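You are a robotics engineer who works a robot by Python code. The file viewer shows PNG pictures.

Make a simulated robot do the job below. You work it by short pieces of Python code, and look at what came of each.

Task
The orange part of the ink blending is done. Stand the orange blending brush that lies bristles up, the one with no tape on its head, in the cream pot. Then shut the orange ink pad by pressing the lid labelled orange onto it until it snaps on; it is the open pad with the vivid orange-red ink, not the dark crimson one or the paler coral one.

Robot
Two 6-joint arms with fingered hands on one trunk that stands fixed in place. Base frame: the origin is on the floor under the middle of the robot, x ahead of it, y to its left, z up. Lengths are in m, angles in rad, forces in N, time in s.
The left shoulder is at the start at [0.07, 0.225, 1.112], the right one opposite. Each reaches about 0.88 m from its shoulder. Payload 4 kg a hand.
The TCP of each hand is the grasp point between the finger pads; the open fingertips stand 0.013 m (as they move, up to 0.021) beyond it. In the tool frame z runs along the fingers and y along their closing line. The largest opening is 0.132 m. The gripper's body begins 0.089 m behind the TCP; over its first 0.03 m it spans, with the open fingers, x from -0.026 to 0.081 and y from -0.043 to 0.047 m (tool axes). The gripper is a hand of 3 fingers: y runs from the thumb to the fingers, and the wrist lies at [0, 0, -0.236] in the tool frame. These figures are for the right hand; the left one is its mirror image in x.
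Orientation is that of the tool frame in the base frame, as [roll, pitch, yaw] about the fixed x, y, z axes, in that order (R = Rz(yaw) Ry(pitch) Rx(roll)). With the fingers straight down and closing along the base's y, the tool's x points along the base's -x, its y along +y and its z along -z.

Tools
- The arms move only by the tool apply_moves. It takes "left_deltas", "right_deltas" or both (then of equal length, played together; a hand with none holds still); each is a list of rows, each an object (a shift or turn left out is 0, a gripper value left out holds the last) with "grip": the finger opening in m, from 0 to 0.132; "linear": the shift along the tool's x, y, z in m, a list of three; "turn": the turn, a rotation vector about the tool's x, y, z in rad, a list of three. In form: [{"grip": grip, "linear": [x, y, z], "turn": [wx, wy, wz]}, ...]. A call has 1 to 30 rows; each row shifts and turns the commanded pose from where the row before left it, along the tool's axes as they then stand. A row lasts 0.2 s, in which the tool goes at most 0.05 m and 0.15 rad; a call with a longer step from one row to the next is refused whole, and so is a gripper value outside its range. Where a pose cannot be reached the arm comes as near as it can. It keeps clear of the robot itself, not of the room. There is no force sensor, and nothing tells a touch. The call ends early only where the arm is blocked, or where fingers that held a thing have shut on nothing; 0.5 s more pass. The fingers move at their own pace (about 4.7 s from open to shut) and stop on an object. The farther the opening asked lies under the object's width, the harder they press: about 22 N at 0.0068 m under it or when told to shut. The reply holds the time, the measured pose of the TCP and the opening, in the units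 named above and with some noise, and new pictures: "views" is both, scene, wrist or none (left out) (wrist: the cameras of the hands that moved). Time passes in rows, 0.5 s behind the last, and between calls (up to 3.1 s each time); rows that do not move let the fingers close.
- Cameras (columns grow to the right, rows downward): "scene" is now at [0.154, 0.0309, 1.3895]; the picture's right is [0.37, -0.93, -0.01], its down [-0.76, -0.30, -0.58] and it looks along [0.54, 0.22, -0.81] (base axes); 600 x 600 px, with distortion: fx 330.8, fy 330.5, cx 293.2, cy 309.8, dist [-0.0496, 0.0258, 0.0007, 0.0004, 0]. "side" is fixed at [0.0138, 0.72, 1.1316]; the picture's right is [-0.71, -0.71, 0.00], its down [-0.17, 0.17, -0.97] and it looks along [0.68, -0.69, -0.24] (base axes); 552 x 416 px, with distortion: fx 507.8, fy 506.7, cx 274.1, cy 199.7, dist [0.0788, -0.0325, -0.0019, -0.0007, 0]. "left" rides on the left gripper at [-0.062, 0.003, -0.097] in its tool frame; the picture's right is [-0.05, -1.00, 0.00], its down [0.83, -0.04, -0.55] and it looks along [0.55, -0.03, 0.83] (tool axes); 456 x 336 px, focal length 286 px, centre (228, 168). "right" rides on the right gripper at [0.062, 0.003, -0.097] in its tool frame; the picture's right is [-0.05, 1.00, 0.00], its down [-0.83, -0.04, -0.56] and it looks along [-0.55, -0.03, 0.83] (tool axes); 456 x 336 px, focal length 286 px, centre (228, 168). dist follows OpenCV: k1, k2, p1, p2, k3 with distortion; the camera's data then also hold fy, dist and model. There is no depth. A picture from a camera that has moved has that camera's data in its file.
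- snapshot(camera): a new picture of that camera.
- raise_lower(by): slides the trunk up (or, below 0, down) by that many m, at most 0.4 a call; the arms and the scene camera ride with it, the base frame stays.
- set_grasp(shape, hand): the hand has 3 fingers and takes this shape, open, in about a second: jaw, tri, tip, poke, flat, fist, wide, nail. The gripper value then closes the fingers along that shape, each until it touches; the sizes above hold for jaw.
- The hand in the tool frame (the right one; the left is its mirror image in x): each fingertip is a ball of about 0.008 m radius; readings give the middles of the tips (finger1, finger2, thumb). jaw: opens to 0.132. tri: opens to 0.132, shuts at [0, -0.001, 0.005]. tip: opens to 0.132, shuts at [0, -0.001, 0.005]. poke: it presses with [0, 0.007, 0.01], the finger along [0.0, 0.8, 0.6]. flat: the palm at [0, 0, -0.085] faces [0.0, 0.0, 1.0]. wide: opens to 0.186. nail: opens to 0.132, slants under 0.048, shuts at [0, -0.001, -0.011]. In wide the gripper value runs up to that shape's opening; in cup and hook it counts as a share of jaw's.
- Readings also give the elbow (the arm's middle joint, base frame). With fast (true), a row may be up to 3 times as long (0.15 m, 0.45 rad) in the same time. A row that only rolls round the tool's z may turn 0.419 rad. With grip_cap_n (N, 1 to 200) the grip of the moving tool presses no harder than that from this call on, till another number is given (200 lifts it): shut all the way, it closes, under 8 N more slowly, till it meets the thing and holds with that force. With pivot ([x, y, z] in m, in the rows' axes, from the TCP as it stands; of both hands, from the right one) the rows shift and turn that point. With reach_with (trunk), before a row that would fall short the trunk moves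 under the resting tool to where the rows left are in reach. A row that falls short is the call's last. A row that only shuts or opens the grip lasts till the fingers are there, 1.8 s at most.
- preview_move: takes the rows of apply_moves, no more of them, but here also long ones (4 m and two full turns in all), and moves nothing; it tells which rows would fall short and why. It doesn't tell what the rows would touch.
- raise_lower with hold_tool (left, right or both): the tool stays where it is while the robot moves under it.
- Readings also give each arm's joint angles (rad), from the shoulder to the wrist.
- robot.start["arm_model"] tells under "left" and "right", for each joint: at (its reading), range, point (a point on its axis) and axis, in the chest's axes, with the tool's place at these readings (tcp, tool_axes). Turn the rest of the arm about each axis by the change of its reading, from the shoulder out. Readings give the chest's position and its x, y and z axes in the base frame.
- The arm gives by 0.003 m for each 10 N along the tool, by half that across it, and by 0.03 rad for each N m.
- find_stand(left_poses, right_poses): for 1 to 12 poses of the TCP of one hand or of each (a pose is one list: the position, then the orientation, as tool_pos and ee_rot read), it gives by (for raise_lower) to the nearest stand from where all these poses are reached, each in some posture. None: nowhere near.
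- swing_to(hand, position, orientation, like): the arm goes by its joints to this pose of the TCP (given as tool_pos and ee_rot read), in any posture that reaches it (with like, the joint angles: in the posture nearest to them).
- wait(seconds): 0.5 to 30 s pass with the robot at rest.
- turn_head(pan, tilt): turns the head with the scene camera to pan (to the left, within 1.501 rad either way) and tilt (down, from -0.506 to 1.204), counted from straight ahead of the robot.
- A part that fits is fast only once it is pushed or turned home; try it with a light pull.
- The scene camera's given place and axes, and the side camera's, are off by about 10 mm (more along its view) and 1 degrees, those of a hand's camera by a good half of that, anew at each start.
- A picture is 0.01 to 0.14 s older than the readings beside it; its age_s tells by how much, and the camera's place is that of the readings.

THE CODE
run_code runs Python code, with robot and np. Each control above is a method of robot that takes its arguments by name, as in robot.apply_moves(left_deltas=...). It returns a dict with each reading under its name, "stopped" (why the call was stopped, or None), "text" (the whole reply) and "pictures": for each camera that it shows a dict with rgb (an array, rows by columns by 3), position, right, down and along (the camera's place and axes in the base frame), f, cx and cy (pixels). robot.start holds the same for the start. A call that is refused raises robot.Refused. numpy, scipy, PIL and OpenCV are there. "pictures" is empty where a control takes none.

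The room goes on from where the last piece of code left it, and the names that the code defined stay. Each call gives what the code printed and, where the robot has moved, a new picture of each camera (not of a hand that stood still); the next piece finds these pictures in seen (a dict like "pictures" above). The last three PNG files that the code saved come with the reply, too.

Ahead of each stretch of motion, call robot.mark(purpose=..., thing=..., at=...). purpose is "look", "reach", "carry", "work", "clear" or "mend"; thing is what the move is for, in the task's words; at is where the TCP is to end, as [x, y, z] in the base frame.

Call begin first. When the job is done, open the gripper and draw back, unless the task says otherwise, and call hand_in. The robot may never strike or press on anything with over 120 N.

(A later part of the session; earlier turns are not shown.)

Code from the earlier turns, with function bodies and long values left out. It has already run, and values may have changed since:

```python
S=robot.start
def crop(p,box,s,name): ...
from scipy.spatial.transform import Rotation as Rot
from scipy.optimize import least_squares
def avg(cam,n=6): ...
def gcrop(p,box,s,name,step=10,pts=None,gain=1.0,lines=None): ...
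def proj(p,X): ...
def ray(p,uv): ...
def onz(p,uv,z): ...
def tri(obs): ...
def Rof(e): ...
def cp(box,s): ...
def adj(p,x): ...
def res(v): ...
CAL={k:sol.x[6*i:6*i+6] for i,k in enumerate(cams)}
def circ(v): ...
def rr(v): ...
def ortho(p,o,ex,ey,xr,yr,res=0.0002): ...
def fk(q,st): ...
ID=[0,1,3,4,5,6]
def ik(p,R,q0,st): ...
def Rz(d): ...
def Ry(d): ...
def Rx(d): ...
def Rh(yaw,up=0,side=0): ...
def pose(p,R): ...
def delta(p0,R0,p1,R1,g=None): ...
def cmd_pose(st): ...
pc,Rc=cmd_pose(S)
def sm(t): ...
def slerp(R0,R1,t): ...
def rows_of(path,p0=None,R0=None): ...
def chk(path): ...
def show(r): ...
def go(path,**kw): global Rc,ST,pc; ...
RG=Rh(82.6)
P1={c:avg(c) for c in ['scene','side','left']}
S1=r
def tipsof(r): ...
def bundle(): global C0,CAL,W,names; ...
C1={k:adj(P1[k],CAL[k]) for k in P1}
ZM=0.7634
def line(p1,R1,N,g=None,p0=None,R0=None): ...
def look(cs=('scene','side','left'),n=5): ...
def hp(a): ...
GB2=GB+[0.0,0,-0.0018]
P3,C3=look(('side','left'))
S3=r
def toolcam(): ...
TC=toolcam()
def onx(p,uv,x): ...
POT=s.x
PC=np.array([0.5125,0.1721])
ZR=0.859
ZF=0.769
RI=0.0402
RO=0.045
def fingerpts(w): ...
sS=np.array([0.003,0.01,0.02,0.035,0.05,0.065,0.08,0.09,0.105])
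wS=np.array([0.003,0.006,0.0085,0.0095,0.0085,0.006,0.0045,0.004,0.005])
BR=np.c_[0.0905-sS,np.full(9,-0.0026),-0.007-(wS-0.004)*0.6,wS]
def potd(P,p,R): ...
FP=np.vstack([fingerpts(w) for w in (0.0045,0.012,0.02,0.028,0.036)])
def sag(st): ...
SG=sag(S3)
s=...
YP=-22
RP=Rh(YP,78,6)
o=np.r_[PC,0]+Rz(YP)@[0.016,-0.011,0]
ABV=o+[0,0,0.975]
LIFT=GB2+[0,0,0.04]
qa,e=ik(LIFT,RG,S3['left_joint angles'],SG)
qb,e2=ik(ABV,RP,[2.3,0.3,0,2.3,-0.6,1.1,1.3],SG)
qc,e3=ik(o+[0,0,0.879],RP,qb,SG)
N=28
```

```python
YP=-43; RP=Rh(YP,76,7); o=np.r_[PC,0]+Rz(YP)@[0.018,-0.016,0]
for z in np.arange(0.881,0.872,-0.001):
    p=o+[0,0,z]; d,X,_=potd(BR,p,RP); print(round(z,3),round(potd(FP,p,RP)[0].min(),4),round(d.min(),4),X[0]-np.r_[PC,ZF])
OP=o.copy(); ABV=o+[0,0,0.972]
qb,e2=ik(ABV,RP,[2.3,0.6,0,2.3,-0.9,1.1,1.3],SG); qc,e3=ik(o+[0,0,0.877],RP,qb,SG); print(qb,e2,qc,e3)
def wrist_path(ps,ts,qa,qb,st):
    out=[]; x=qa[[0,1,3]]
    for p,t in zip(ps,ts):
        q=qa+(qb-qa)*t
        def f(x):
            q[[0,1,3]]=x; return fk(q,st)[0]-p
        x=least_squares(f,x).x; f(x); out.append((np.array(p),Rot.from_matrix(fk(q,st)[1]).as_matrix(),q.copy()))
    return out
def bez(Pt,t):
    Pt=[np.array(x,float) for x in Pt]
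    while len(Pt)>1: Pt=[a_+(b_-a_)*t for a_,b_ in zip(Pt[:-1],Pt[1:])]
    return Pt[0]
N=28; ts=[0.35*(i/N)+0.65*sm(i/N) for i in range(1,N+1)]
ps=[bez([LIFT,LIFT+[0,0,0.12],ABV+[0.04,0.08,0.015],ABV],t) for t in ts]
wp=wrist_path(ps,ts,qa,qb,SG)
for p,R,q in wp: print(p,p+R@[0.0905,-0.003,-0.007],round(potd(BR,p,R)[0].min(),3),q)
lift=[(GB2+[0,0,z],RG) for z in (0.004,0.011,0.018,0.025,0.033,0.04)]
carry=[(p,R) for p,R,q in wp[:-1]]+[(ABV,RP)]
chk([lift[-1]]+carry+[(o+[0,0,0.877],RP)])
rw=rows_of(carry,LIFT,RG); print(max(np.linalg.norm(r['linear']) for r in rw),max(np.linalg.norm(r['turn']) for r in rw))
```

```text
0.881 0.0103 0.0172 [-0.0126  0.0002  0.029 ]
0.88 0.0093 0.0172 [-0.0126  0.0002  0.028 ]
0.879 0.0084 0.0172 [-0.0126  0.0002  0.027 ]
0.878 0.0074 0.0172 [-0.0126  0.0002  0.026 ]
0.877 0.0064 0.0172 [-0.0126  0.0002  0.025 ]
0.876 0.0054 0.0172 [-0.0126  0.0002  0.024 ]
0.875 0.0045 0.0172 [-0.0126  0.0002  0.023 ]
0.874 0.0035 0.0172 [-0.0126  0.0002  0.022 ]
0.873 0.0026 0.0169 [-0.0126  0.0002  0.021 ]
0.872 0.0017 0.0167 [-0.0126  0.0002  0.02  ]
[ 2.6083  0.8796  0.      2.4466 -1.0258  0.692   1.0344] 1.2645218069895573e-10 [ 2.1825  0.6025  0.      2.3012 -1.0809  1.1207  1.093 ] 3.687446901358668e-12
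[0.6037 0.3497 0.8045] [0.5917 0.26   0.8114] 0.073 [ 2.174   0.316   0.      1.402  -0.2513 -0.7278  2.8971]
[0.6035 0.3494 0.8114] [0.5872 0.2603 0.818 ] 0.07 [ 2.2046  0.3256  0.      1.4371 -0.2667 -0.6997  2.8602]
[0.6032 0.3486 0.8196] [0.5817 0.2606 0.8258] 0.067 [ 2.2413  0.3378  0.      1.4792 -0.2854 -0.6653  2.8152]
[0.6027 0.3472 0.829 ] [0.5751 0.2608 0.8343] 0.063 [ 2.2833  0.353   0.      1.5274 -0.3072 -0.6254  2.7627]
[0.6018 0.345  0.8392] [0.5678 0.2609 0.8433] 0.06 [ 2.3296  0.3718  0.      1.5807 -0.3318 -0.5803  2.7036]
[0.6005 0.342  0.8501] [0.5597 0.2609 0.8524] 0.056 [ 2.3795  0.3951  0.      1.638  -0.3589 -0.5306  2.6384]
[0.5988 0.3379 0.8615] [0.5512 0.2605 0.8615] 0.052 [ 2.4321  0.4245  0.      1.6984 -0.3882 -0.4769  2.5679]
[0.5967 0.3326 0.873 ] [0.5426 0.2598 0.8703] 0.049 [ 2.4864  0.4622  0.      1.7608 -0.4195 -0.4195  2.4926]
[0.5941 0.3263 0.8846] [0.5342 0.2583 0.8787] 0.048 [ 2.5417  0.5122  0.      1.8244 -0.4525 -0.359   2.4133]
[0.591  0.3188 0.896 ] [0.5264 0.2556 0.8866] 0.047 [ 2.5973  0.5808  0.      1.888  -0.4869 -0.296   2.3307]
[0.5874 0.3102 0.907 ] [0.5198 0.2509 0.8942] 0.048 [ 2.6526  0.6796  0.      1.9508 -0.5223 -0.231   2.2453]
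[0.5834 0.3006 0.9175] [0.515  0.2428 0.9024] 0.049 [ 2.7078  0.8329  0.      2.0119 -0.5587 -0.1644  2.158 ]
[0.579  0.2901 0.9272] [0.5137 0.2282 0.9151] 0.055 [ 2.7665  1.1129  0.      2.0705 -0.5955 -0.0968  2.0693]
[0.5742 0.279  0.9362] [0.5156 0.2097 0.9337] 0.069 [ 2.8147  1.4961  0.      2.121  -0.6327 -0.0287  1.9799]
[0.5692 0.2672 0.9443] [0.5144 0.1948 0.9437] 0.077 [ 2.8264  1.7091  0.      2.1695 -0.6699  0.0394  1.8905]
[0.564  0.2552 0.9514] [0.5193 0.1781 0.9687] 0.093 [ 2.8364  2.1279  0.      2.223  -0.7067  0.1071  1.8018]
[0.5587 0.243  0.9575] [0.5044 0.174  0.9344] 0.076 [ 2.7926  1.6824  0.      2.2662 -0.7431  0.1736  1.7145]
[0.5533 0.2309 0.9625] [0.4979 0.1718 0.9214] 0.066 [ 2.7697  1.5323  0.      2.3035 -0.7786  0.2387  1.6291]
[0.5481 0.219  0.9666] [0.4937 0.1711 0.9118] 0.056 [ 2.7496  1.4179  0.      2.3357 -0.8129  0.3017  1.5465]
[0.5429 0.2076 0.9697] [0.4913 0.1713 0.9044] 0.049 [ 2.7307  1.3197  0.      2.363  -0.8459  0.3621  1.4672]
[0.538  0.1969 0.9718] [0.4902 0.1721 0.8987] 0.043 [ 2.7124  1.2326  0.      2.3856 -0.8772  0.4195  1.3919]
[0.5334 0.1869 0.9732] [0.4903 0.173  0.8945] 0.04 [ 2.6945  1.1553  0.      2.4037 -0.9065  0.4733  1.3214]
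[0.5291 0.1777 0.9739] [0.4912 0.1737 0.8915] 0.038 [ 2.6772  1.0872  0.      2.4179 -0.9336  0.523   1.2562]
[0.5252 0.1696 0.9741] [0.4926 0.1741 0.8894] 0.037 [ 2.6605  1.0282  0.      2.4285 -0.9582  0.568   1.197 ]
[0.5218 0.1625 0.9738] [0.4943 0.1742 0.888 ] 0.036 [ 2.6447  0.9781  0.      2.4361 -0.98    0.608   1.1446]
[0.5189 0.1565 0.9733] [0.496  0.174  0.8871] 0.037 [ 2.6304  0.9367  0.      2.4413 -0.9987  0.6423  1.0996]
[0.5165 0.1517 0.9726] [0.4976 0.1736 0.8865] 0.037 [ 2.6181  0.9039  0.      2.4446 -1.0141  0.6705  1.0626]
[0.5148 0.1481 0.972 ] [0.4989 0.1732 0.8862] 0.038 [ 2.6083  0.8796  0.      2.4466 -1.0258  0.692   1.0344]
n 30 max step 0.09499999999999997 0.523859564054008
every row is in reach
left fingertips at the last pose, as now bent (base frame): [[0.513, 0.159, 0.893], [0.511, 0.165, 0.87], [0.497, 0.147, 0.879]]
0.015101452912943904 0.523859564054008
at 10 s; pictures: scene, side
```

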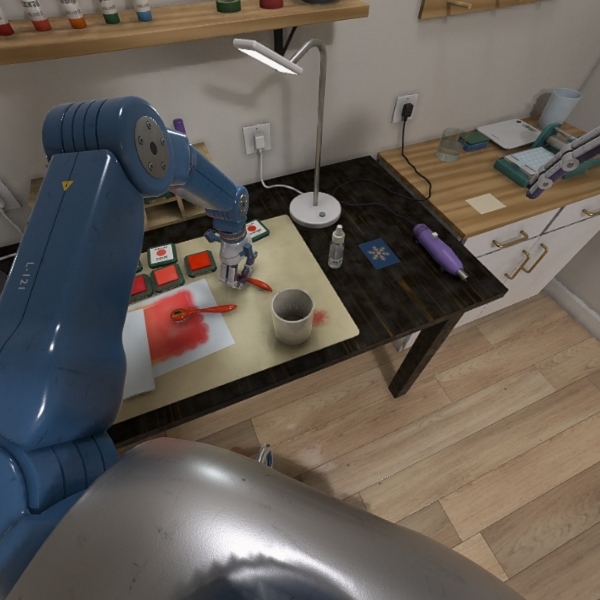

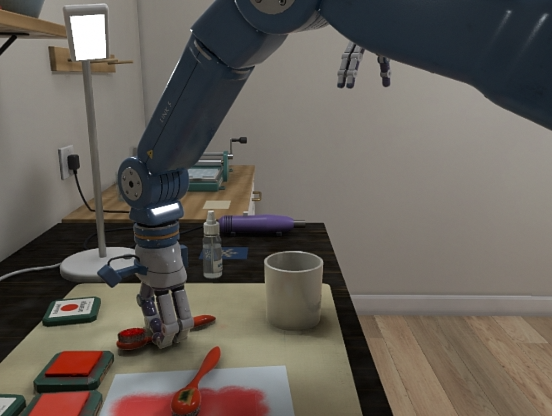

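```python
def wrist_path(ps,ts,qa,qb,st):
    out=[]; x=qa[[0,3]]
    for p,t in zip(ps,ts):
        q=qa+(qb-qa)*t
        def f(x):
            q[[0,3]]=x; return (fk(q,st)[0]-p)[[0,2]]
        x=least_squares(f,x).x; f(x); pp,R,_=fk(q,st); out.append((pp,Rot.from_matrix(R).as_matrix(),q.copy()))
    return out
N=26; ts=[0.4*(i/N)+0.6*sm(i/N) for i in range(1,N+1)]
ps=[bez([LIFT,LIFT+[0,0,0.10],ABV+[0.04,0.08,0.008],ABV],t) for t in ts]
wp=wrist_path(ps,ts,qa,qb,SG)
for p,R,q in wp: print(p,p+R@[0.0905,-0.003,-0.007],round(potd(BR,p,R)[0].min(),3),q,fk(q,SG)[2][3])
carry=[(p,R) for p,R,q in wp[:-1]]+[(ABV,RP)]
chk([lift[-1]]+carry+[(OP+[0,0,0.875],RP)])
rw=rows_of(carry,LIFT,RG); print(max(np.linalg.norm(r['linear']) for r in rw),max(np.linalg.norm(r['turn']) for r in rw))
```

```text
[0.6037 0.3505 0.8046] [0.5912 0.2608 0.8115] 0.073 [ 2.1758  0.3192  0.      1.4049 -0.2537 -0.7234  2.8914] [0.3632 0.3252 1.2546]
[0.6035 0.3509 0.8114] [0.5861 0.262  0.8179] 0.071 [ 2.208   0.3323  0.      1.4431 -0.2717 -0.6904  2.8481] [0.3573 0.3292 1.2625]
[0.603  0.3506 0.8194] [0.5798 0.263  0.8254] 0.068 [ 2.2462  0.3479  0.      1.4885 -0.2933 -0.6509  2.7963] [0.35   0.3339 1.2715]
[0.6023 0.3492 0.8285] [0.5724 0.2636 0.8334] 0.064 [ 2.2896  0.3659  0.      1.5405 -0.318  -0.6056  2.7367] [0.3412 0.3393 1.2813]
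[0.6012 0.3464 0.8385] [0.564  0.2636 0.8418] 0.06 [ 2.3373  0.386   0.      1.5981 -0.3457 -0.5548  2.6702] [0.331  0.3454 1.2914]
[0.5996 0.3417 0.8491] [0.5548 0.2627 0.8502] 0.055 [ 2.3881  0.4079  0.      1.6603 -0.3759 -0.4994  2.5974] [0.3196 0.3519 1.3014]
[0.5975 0.3351 0.8603] [0.545  0.261  0.8582] 0.05 [ 2.4408  0.4315  0.      1.726  -0.4084 -0.4398  2.5193] [0.3071 0.3589 1.3108]
[0.5949 0.3263 0.8717] [0.5351 0.2582 0.8656] 0.044 [ 2.4941  0.4565  0.      1.7941 -0.4429 -0.3767  2.4365] [0.294  0.3661 1.3193]
[0.5917 0.3155 0.8832] [0.5253 0.2546 0.8722] 0.04 [ 2.5463  0.4826  0.      1.863  -0.4789 -0.3107  2.3498] [0.2806 0.3737 1.3264]
[0.588  0.3028 0.8946] [0.5161 0.25   0.8777] 0.037 [ 2.5959  0.5097  0.      1.9315 -0.5162 -0.2422  2.2601] [0.2675 0.3813 1.332 ]
[0.5839 0.2886 0.9057] [0.5079 0.2447 0.8822] 0.035 [ 2.6413  0.5375  0.      1.998  -0.5545 -0.172   2.168 ] [0.255  0.3891 1.3359]
[0.5792 0.2734 0.9162] [0.5011 0.2387 0.8856] 0.033 [ 2.6809  0.5658  0.      2.0614 -0.5934 -0.1006  2.0743] [0.2437 0.3969 1.338 ]
[0.5742 0.2577 0.9261] [0.4958 0.2321 0.8881] 0.032 [ 2.7137  0.5943  0.      2.1204 -0.6327 -0.0287  1.9799] [0.234  0.4046 1.3383]
[0.5689 0.2419 0.9352] [0.4921 0.2252 0.8898] 0.031 [ 2.7388  0.6228  0.      2.1744 -0.672   0.0433  1.8855] [0.2261 0.4121 1.337 ]
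[0.5634 0.2266 0.9433] [0.4898 0.2182 0.8908] 0.031 [ 2.7558  0.651   0.      2.2229 -0.7109  0.1147  1.7918] [0.2201 0.4194 1.3343]
[0.5578 0.2123 0.9505] [0.4888 0.2111 0.8914] 0.031 [ 2.7646  0.6788  0.      2.2656 -0.7492  0.1849  1.6997] [0.2159 0.4265 1.3303]
[0.5521 0.1992 0.9566] [0.4889 0.2042 0.8916] 0.032 [ 2.7657  0.7059  0.      2.3027 -0.7865  0.2533  1.61  ] [0.2136 0.4332 1.3253]
[0.5466 0.1876 0.9616] [0.4897 0.1977 0.8916] 0.032 [ 2.7599  0.7321  0.      2.3343 -0.8226  0.3194  1.5233] [0.2127 0.4396 1.3195]
[0.5412 0.1776 0.9656] [0.4909 0.1918 0.8913] 0.034 [ 2.748   0.7571  0.      2.361  -0.857   0.3825  1.4405] [0.2129 0.4455 1.313 ]
[0.5361 0.1693 0.9685] [0.4924 0.1867 0.8908] 0.035 [ 2.7314  0.7806  0.      2.3831 -0.8895  0.442   1.3623] [0.2141 0.451  1.3061]
[0.5313 0.1626 0.9706] [0.4938 0.1824 0.8902] 0.037 [ 2.7113  0.8026  0.      2.4011 -0.9197  0.4975  1.2896] [0.2158 0.4559 1.2991]
[0.5269 0.1574 0.9718] [0.4952 0.179  0.8895] 0.037 [ 2.6892  0.8227  0.      2.4156 -0.9474  0.5482  1.2231] [0.2178 0.4604 1.2921]
[0.5231 0.1536 0.9724] [0.4965 0.1765 0.8886] 0.038 [ 2.6664  0.8406  0.      2.4269 -0.9721  0.5936  1.1635] [0.2199 0.4643 1.2854]
[0.5197 0.1509 0.9725] [0.4975 0.1748 0.8878] 0.038 [ 2.6445  0.8563  0.      2.4356 -0.9937  0.6331  1.1117] [0.2218 0.4676 1.2793]
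[0.5169 0.1492 0.9723] [0.4983 0.1737 0.8869] 0.038 [ 2.6247  0.8693  0.      2.4421 -1.0117  0.6661  1.0684] [0.2235 0.4704 1.2739]
[0.5148 0.1481 0.972 ] [0.4989 0.1732 0.8862] 0.038 [ 2.6083  0.8796  0.      2.4466 -1.0258  0.692   1.0344] [0.2249 0.4725 1.2696]
n 28 max step 0.09699999999999998 0.14282728189243918
left hand would fall short: row 15 (row 15: the arm can't take that pose from this posture; short by 0.015 m and 0.105 rad; another posture of the arm reaches the last pose; with reach_with the robot looks for a place from which the rows are in reach)
left fingertips at the last pose, as now bent (base frame): [[0.514, 0.159, 0.891], [0.511, 0.165, 0.868], [0.497, 0.148, 0.877]]
0.01926112085040268 0.14282728189243918
at 10 s; pictures: scene, side
```

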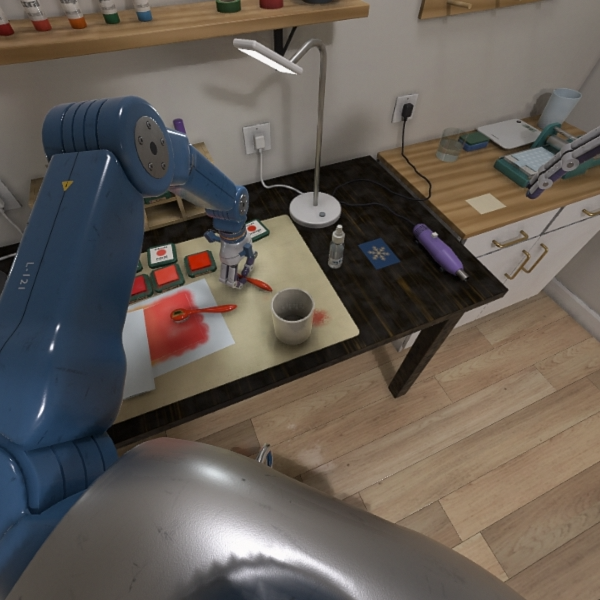

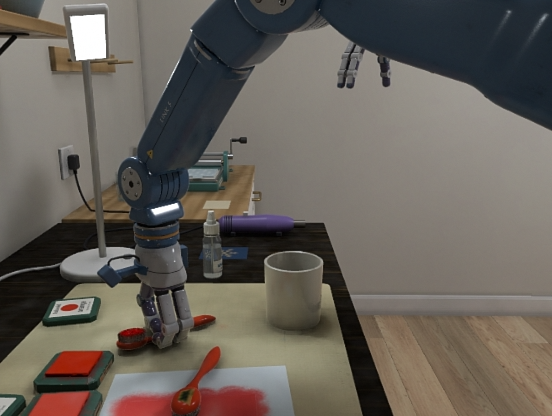

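```python
def track(path,q0,st,sub=3,p0=None,R0=None):
    q=np.array(q0,float); out=[]; pp,RR=(pc,Rc) if p0 is None else (p0,R0); em=0
    for e in path:
        for k in range(1,sub+1):
            q,er=ik(pp+(e[0]-pp)*k/sub,slerp(RR,e[1],k/sub),q,st); em=max(em,er)
        pp,RR=e[0],e[1]; out.append(q)
    return np.array(out),em
N=26; ts=[0.4*(i/N)+0.6*sm(i/N) for i in range(1,N+1)]
ps=[bez([LIFT,LIFT+[0,0,0.10],ABV+[0.04,0.08,0.008],ABV],t) for t in ts]
cand={}
for bump in (0,10,18,25):
    path=[(p,Rx(-bump*4*t*(1-t))@slerp(RG,RP,t)) for p,t in zip(ps,ts)]
    Q,em=track(path,qa,SG,2,LIFT,RG); cand[bump]=path
    rw=rows_of(path,LIFT,RG)
    print(bump,em,'min j6',np.abs(Q[:,5]).min(),'max dq',np.abs(np.diff(Q,axis=0)).max(0),'end',Q[-1],'max',Q.max(0),max(np.linalg.norm(r['turn']) for r in rw),sum(np.linalg.norm(r['turn']) for r in rw),min(potd(BR,p,R)[0].min() for p,R in path))
    chk([lift[-1]]+path+[(OP+[0,0,0.875],RP)])
```

```text
0 0.04658132807088349 min j6 0.13567237846184046 max dq [0.165  0.8162 0.     0.2195 0.77   0.4496 0.614 ] end [ 2.9671  2.0367  0.      2.4616 -2.1926 -0.4432  1.613 ] max [ 2.9671  2.0367  0.      2.4908 -0.2707 -0.1357  3.002 ] 0.1236932721988869 2.477248122342337 0.024480248072898995
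n 28 max step 0.09699999999999998 0.1236932721988869
left hand would fall short: row 10, 11, 12, 13, 14, 15, 16, 17, 18, 19, 20, 21, 22, 23, 24, 25, 26, 27, 28 (row 10: joint 6 at its end (1 is at the shoulder); short by 0.014 m and 0.122 rad; another posture of the arm reaches the last pose; with reach_with the robot looks for a place from which the rows are in reach)
left fingertips at the last pose, as now bent (base frame): [[0.514, 0.159, 0.89], [0.511, 0.165, 0.867], [0.497, 0.147, 0.877]]
10 0.0347267519275435 min j6 0.11201150424010801 max dq [0.2103 0.6478 0.     0.1615 0.5891 0.3565 0.1923] end [ 2.9671  2.0367  0.      2.4616 -2.1926 -0.4432  1.613 ] max [ 2.9671  2.0367  0.      2.4767 -0.2562 -0.112   3.002 ] 0.12417118439277401 2.507380058304806 0.02714732147898916
n 28 max step 0.09699999999999998 0.12417118439277401
left hand would fall short: row 12, 13, 14, 15, 16, 17, 18, 19, 20, 21, 22, 23, 24, 25, 26, 27, 28 (row 12: joint 6 at its end (1 is at the shoulder); short by 0.016 m and 0.122 rad; another posture of the arm reaches the last pose; with reach_with the robot looks for a place from which the rows are in reach)
left fingertips at the last pose, as now bent (base frame): [[0.514, 0.159, 0.891], [0.511, 0.165, 0.868], [0.497, 0.147, 0.877]]
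18 0.026395710087046585 min j6 0.09134589551949325 max dq [0.2012 0.5541 0.     0.134  0.4924 0.3363 0.2794] end [ 2.9671  2.0367  0.      2.4616 -2.1926 -0.4432  1.613 ] max [ 2.9671  2.0367  0.      2.4658 -0.2445 -0.0913  3.002 ] 0.1255619482873099 2.573245126885106 0.032457994084466764
n 28 max step 0.09699999999999998 0.1255619482873099
left hand would fall short: row 13, 14, 15, 16, 17, 18, 19, 20, 21, 22, 23, 24, 25, 26 (row 13: joint 6 at its end (1 is at the shoulder); short by 0.015 m and 0.122 rad; another posture of the arm reaches the last pose; with reach_with the robot looks for a place from which the rows are in reach)
left fingertips at the last pose, as now bent (base frame): [[0.513, 0.159, 0.89], [0.511, 0.165, 0.867], [0.497, 0.148, 0.877]]
25 0.01873042930324076 min j6 0.06894879162964405 max dq [0.1965 0.4943 0.     0.1136 0.533  0.326  0.4061] end [ 2.9671  2.0367  0.      2.4616 -2.1926 -0.4432  1.613 ] max [ 2.9671  2.039   0.      2.4616 -0.2179 -0.0689  3.002 ] 0.12820865734496362 2.65840496236821 0.03574063946619198
n 28 max step 0.09699999999999998 0.12820865734496362
left hand would fall short: row 13, 14, 15, 16, 17, 18, 19, 20, 21, 22, 23 (row 13: the arm can't take that pose from this posture; short by 0.007 m and 0.052 rad; another posture of the arm reaches the last pose; with reach_with the robot looks for a place from which the rows are in reach)
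left fingertips at the last pose, as now bent (base frame): [[0.513, 0.159, 0.891], [0.511, 0.165, 0.868], [0.497, 0.148, 0.877]]
at 10 s; pictures: scene, side
```

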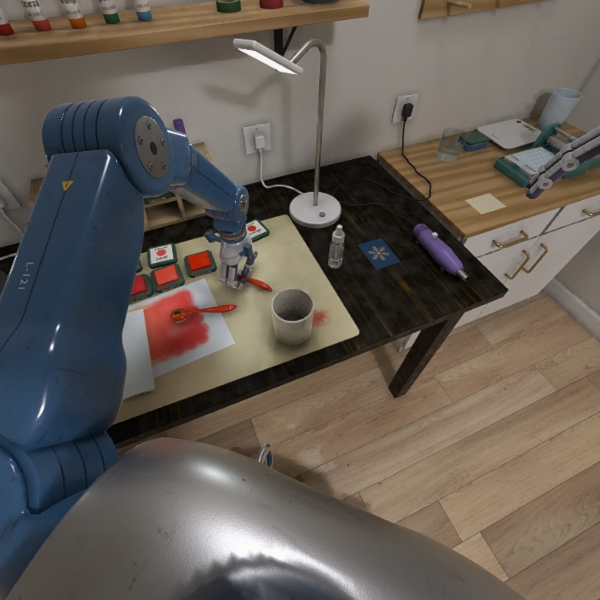

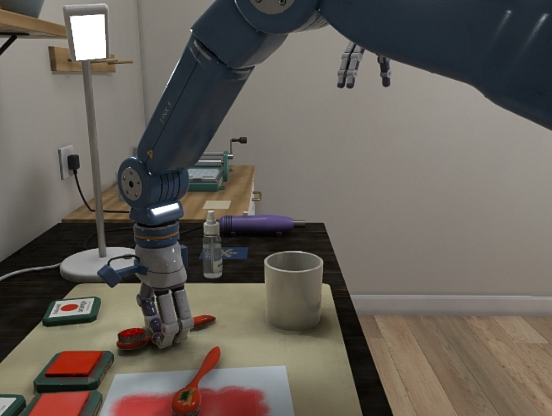

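```python
qb2=qb.copy(); qb2[4]+=np.pi; qb2[5]*=-1; qb2[6]-=np.pi
qb2,e=ik(ABV,RP,qb2,SG); print(qb2,e)
M=21; tt=np.linspace(0,1,M); Bs=np.array([np.sin(np.pi*k*tt) for k in (1,2,3)]).T
pref=np.array([bez([LIFT,LIFT+[0,0,0.10],ABV+[0.04,0.08,0.008],ABV],t) for t in tt])
def qpath(x,t):
    B=np.array([np.sin(np.pi*k*np.asarray(t)) for k in (1,2,3)]).T
    Q=qa+np.outer(t,qb2-qa); Q[:,ID]+=B@x.reshape(3,6); return Q
def cost(x):
    Q=qpath(x,tt); F=[fk(q,SG) for q in Q]
    P=np.array([f[0] for f in F]); w=np.array([Rot.from_matrix(F[i+1][1]@F[i][1].T).as_rotvec() for i in range(M-1)])
    return np.r_[((P-pref)*[2,2,5]).ravel(),2*w.ravel(),0.35*np.diff(Q,axis=0).ravel(),0.8*np.diff(Q[:,:4],axis=0).ravel(),5*np.maximum(Q[:,5]+0.32,0),5*np.maximum(Q[:,0]-2.85,0),5*np.maximum(Q[:,3]-2.46,0),5*np.maximum(Q[:,6]-2.94,0)]
so=least_squares(cost,np.zeros(18),max_nfev=25)
N=28; ts=np.array([0.45*(i/N)+0.55*sm(i/N) for i in range(1,N+1)])
Q=qpath(so.x,ts); carry=[]
for q in Q:
    p,R,pts=fk(q,SG); R=Rot.from_matrix(R).as_matrix(); carry.append((p,R)); print(p,p+R@[0.0905,-0.003,-0.007],round(potd(BR,p,R)[0].min(),3),q)
carry[-1]=(ABV,RP)
rw=rows_of(carry,LIFT,RG); print(max(np.linalg.norm(r['linear']) for r in rw),max(np.linalg.norm(r['turn']) for r in rw),sum(np.linalg.norm(r['turn']) for r in rw))
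chk([lift[-1]]+carry+[(OP+[0,0,0.875],RP)])
```

```text
[ 2.608   0.88    0.      2.447   2.116  -0.6922 -2.108 ] 1.6735002813442462e-10
[0.6048 0.3502 0.8046] [0.5922 0.2606 0.8125] 0.073 [ 2.1747  0.3244  0.      1.401  -0.2385 -0.7226  2.8739]
[0.6061 0.3502 0.8112] [0.5886 0.2615 0.8199] 0.072 [ 2.2042  0.3432  0.      1.4326 -0.2368 -0.6903  2.8111]
[0.6074 0.3496 0.8189] [0.5843 0.2623 0.8281] 0.07 [ 2.238   0.365   0.      1.4688 -0.2341 -0.6534  2.7373]
[0.6086 0.3482 0.8275] [0.5793 0.2628 0.8368] 0.067 [ 2.2751  0.3893  0.      1.5085 -0.2292 -0.6131  2.6526]
[0.6096 0.3458 0.8368] [0.5736 0.2629 0.8456] 0.064 [ 2.3143  0.4158  0.      1.5505 -0.2205 -0.5708  2.5563]
[0.6104 0.3422 0.8465] [0.5674 0.2626 0.8543] 0.061 [ 2.3544  0.4438  0.      1.5933 -0.2058 -0.5283  2.4475]
[0.6108 0.3374 0.8565] [0.5608 0.2618 0.8625] 0.057 [ 2.3939  0.473   0.      1.6356 -0.1821 -0.4873  2.3243]
[0.6109 0.3313 0.8664] [0.5541 0.2606 0.8699] 0.054 [ 2.4316  0.5027  0.      1.6762 -0.1457 -0.4494  2.1844]
[0.6107 0.3239 0.8761] [0.5474 0.2587 0.8765] 0.051 [ 2.4666  0.5323  0.      1.7144 -0.0925 -0.4156  2.0249]
[0.6102 0.3151 0.8856] [0.5412 0.2562 0.8822] 0.049 [ 2.4984  0.5614  0.      1.7502 -0.0183 -0.3867  1.8428]
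[0.6095 0.3052 0.8951] [0.5356 0.253  0.887 ] 0.047 [ 2.5269  0.5896  0.      1.7842  0.0805 -0.3629  1.6355]
[0.6087 0.294  0.9048] [0.5311 0.2488 0.8912] 0.045 [ 2.5523  0.6165  0.      1.8175  0.2056 -0.344   1.4018]
[0.6077 0.2819 0.9146] [0.5277 0.2438 0.8947] 0.044 [ 2.5752  0.6418  0.      1.8515  0.357  -0.3296  1.1422]
[0.6063 0.2693 0.9245] [0.5255 0.2379 0.8974] 0.043 [ 2.5958  0.6657  0.      1.8875  0.5312 -0.3198  0.86  ]
[0.6042 0.2567 0.9342] [0.5242 0.2315 0.8993] 0.041 [ 2.6143  0.688   0.      1.9265  0.7222 -0.3147  0.5611]
[0.601  0.2443 0.9429] [0.5233 0.2249 0.9001] 0.04 [ 2.6304  0.709   0.      1.9688  0.9216 -0.3149  0.2532]
[0.5965 0.2324 0.9501] [0.5223 0.2183 0.8997] 0.039 [ 2.6439  0.7287  0.      2.0142  1.1198 -0.3214 -0.0545]
[0.5905 0.2208 0.9556] [0.5208 0.2118 0.8982] 0.038 [ 2.654   0.7474  0.      2.0618  1.3076 -0.335  -0.3529]
[0.5832 0.2096 0.9594] [0.5186 0.2055 0.8957] 0.036 [ 2.6603  0.7651  0.      2.1105  1.4774 -0.3562 -0.6342]
[0.5749 0.199  0.9619] [0.5161 0.1995 0.8927] 0.035 [ 2.6627  0.782   0.      2.1591  1.6242 -0.3849 -0.8929]
[0.566  0.189  0.9635] [0.5133 0.1938 0.8897] 0.035 [ 2.6613  0.7981  0.      2.2064  1.7462 -0.42   -1.1259]
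[0.557  0.1798 0.9647] [0.5105 0.1887 0.8871] 0.036 [ 2.6567  0.8132  0.      2.2516  1.8441 -0.4602 -1.3326]
[0.5481 0.1717 0.9657] [0.5079 0.1841 0.8853] 0.037 [ 2.6496  0.8275  0.      2.2938  1.9208 -0.5034 -1.514 ]
[0.5397 0.1646 0.9669] [0.5056 0.1803 0.8842] 0.039 [ 2.641   0.8407  0.      2.3326  1.9803 -0.5473 -1.6722]
[0.532  0.1587 0.9682] [0.5035 0.1773 0.884 ] 0.039 [ 2.6318  0.8527  0.      2.3677  2.0266 -0.5898 -1.8093]
[0.5252 0.1541 0.9696] [0.5017 0.1751 0.8844] 0.038 [ 2.6229  0.8633  0.      2.3986  2.0633 -0.6291 -1.9271]
[0.5194 0.1506 0.9709] [0.5001 0.1738 0.8852] 0.038 [ 2.6148  0.8724  0.      2.4252  2.0926 -0.6635 -2.0267]
[0.5148 0.1481 0.972 ] [0.4989 0.1732 0.8862] 0.038 [ 2.608   0.88    0.      2.447   2.116  -0.6922 -2.108 ]
0.016093242354160365 0.1243689227801772 2.6573741982816763
n 30 max step 0.09699999999999998 0.1243689227801772
every row is in reach
left fingertips at the last pose, as now bent (base frame): [[0.513, 0.159, 0.891], [0.511, 0.165, 0.868], [0.497, 0.147, 0.877]]
at 10 s; pictures: scene, side
```

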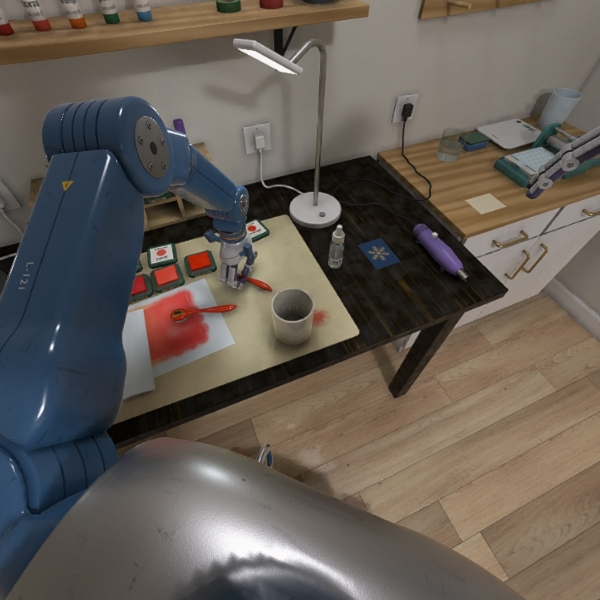

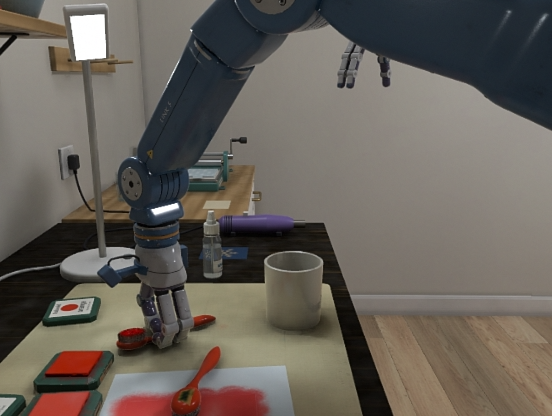

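```python
REL=OP+[0,0,0.875]
robot.mark(purpose='carry',thing='orange blending brush, to the cream pot',at=REL.tolist())
r=go(lift)
P4,C4=look(('side','left')); S4=r
gcrop(P4['left'],(100,0,356,336),3.5,'a.png',step=20,gain=1.4)
gcrop(P4['side'],(110,260,230,360),9,'b.png',gain=1.5)
```

```text
stopped None t 11.7
left_tool_pos [0.602, 0.3513, 0.8]
left_ee_rot [-3.14, -0.004, -1.703]
left_gripper_width 0.0033
left_fingertips [[-0.0122, 0.0089, -0.0113], [0.0118, 0.0081, -0.0106], [-0.0007, -0.0118, -0.0122]]
left_joint angles [2.154, 0.312, 0.0, 1.379, -0.237, -0.749, 2.918]
left_elbow [0.3419, 0.326, 1.258]
chest position [0.0215, -0.0011, 1.1113]
chest axes [[0.9998, 0.0, -0.0192], [0.0, 1.0, -0.0001], [0.0192, 0.0001, 0.9998]]
aim [0.6037 0.3498 0.7992] err [-0.0017  0.0015  0.0008] [-0.0042 -0.0011 -0.003 ]
at 12 s; pictures: scene, left, side, a.png, b.png
```

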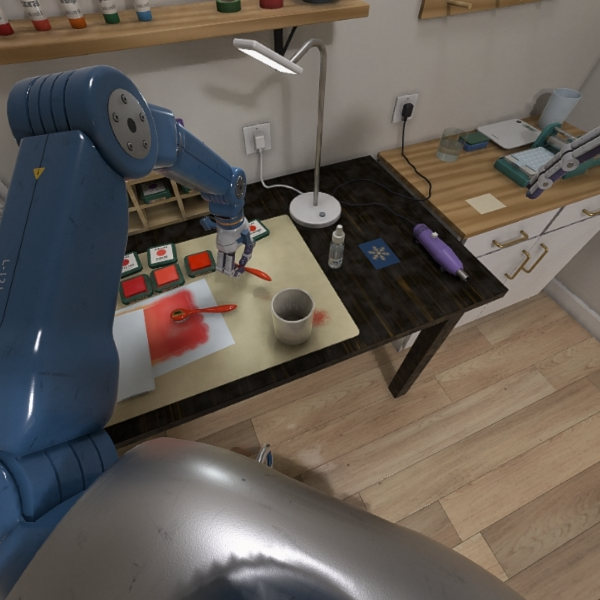

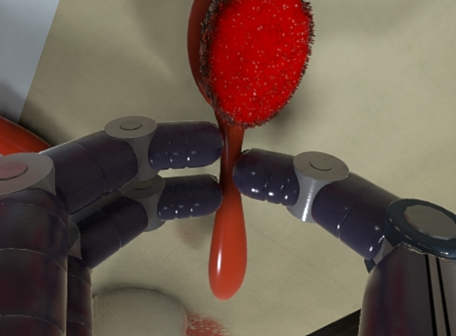

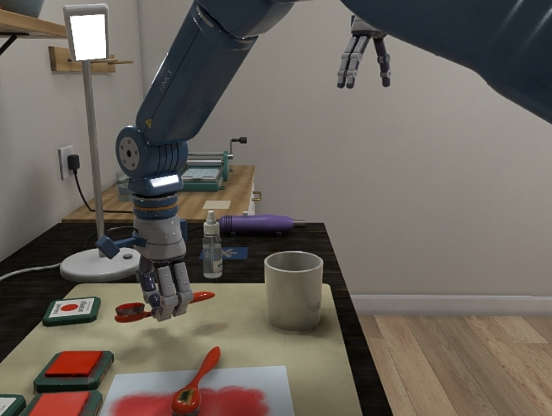

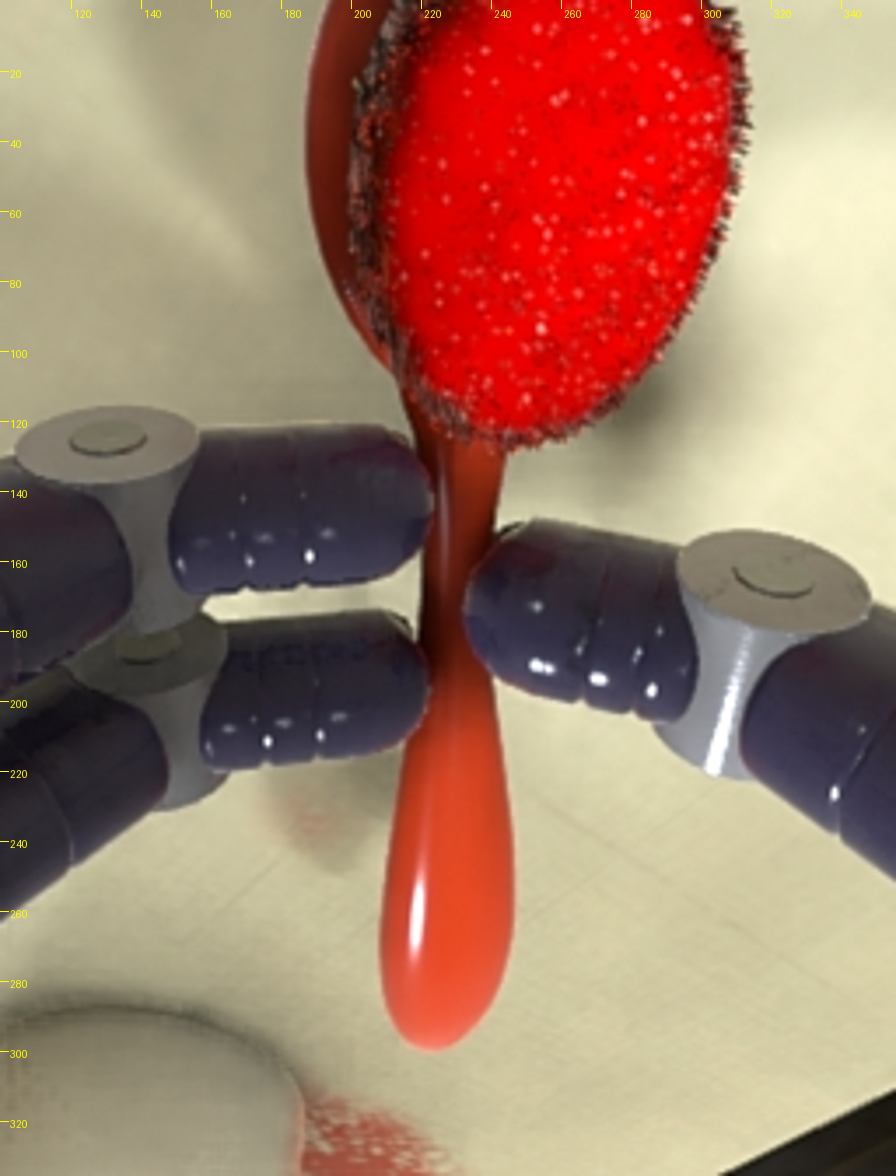

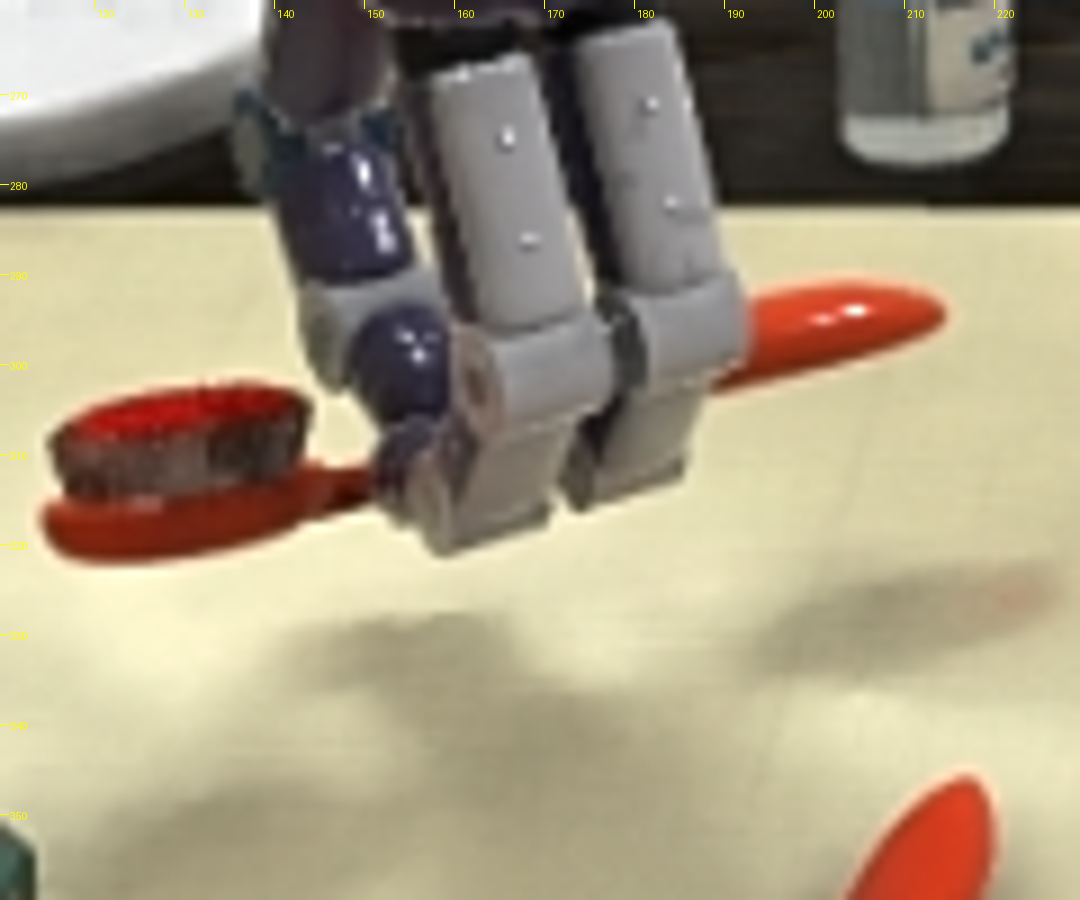

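```python
r=go(carry)
P5,C5=look(); S5=r
pr,Rr=np.array(r['left_tool_pos']),Rof(r['left_ee_rot'])
pts=np.vstack([tipsof(r),pr+Rr@[0.0905,-0.003,-0.007]])
gcrop(P5['left'],(0,0,456,336),2.5,'a.png',step=20,gain=1.3,lines=[proj(C5['left'],circ([*PC,ZR,RO]))])
gcrop(P5['side'],(220,120,360,340),5,'b.png',gain=1.5,pts=proj(C5['side'],pts))
gcrop(P5['scene'],(220,220,360,360),7,'c.png',gain=1.5,pts=proj(C5['scene'],pts))
```

```text
stopped None t 17.9
left_tool_pos [0.5134, 0.1484, 0.9726]
left_ee_rot [2.68, 1.304, 1.945]
left_gripper_width 0.0017
left_fingertips [[-0.0122, 0.0089, -0.0113], [0.0123, 0.0076, -0.01], [0.0002, -0.0113, -0.0118]]
left_joint angles [2.608, 0.878, 0.0, 2.452, 2.121, -0.698, -2.11]
left_elbow [0.1991, 0.4719, 1.2748]
chest position [0.0216, -0.0011, 1.1113]
chest axes [[0.9998, 0.0, -0.0193], [0.0, 1.0, -0.0001], [0.0193, 0.0001, 0.9998]]
aim [0.5148 0.1481 0.972 ] err [-0.0014  0.0003  0.0006] [-0.0062 -0.0001  0.0008]
at 18 s; pictures: scene, left, side, a.png, b.png, c.png
```

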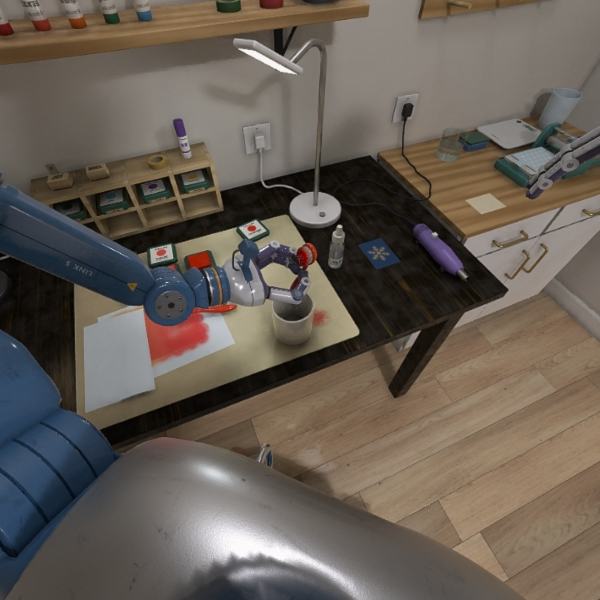

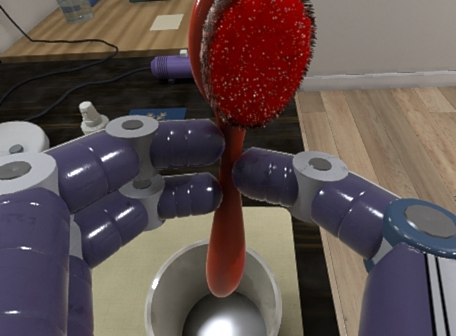

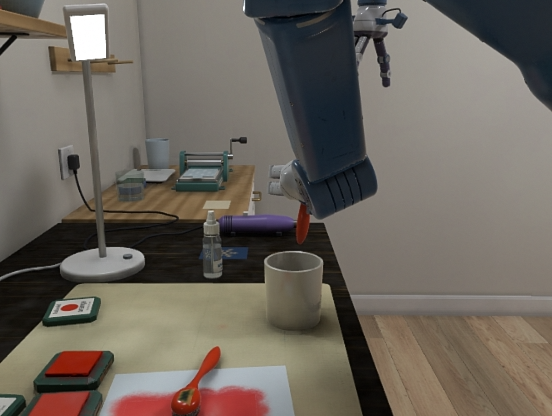

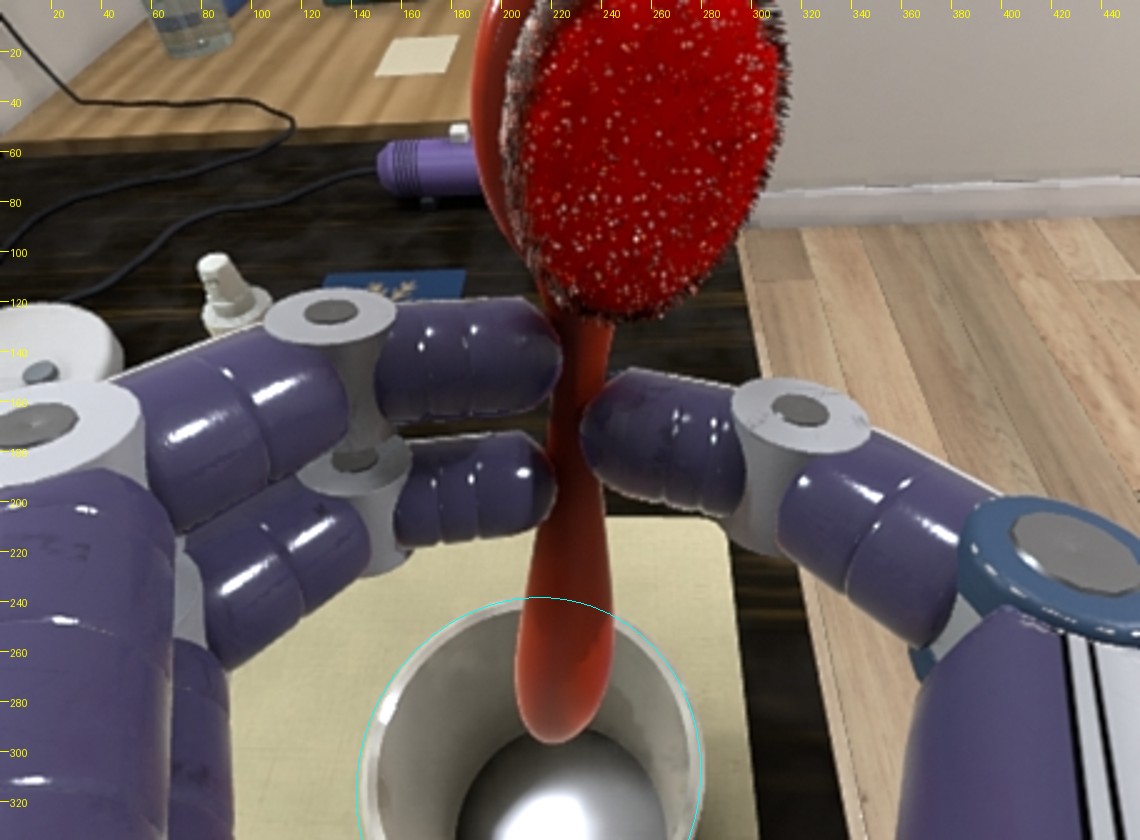

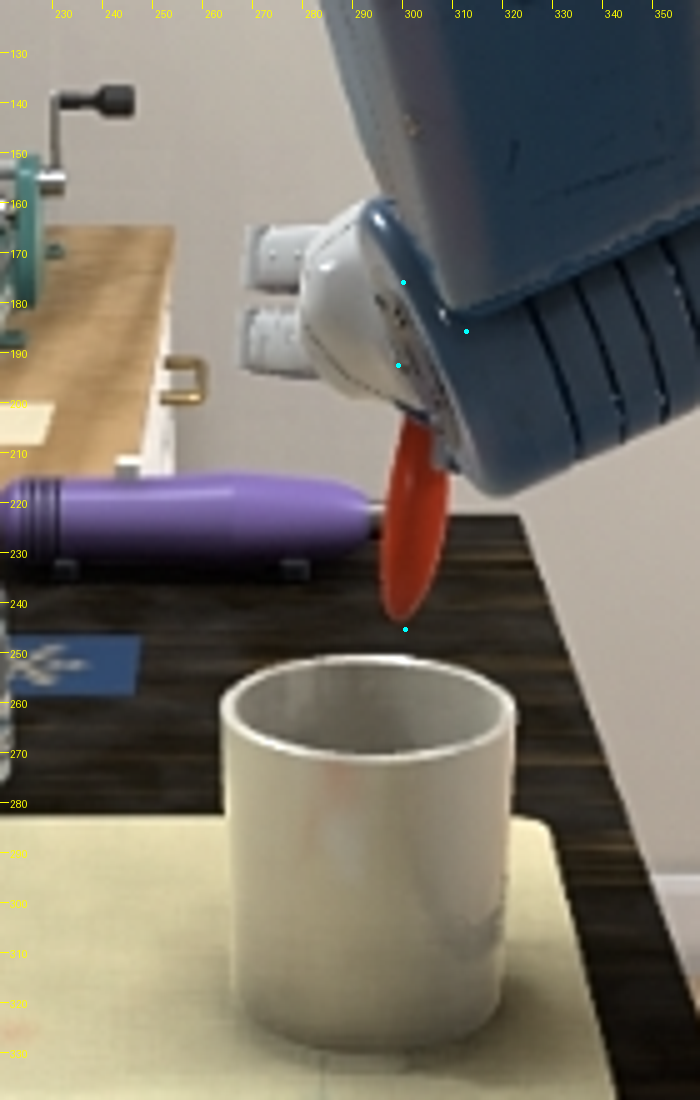

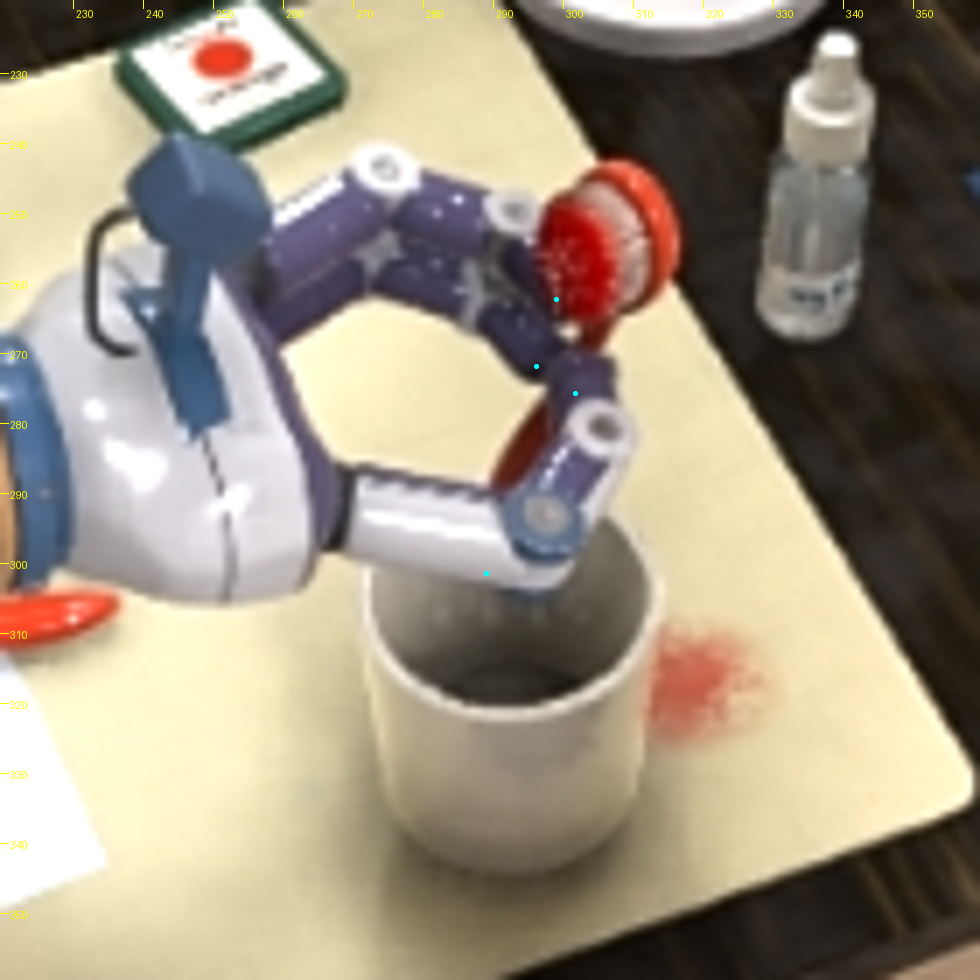

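```python
REL=OP+[0.0005,0.001,0.8742]
print(potd(FP,REL,RP)[0].min())
r=go(line(REL,RP,9))
P6,C6=look(); S6=r
gcrop(P6['left'],(0,0,456,336),2.5,'a.png',step=20,gain=1.3,lines=[proj(C6['left'],circ([*PC,ZR,RO]))])
gcrop(P6['side'],(230,200,370,340),6,'b.png',gain=1.5)
gcrop(P6['scene'],(220,220,360,360),7,'c.png',gain=1.5)
```

```text
0.003482452345679007
stopped None t 20.7
left_tool_pos [0.5141, 0.1496, 0.8751]
left_ee_rot [2.678, 1.298, 1.944]
left_gripper_width 0.0016
left_fingertips [[-0.0122, 0.0089, -0.0113], [0.0123, 0.0076, -0.01], [0.0002, -0.0113, -0.0118]]
left_joint angles [2.173, 0.599, 0.0, 2.299, 2.061, -1.129, -2.049]
left_elbow [0.308, 0.407, 1.2412]
chest position [0.0214, -0.0011, 1.1113]
chest axes [[0.9998, 0.0, -0.0192], [0.0, 1.0, -0.0001], [0.0192, 0.0001, 0.9998]]
aim [0.5153 0.1491 0.8742] err [-0.0012  0.0005  0.0009] [-0.0004  0.0016  0.0017]
at 21 s; pictures: scene, left, side, a.png, b.png, c.png
```

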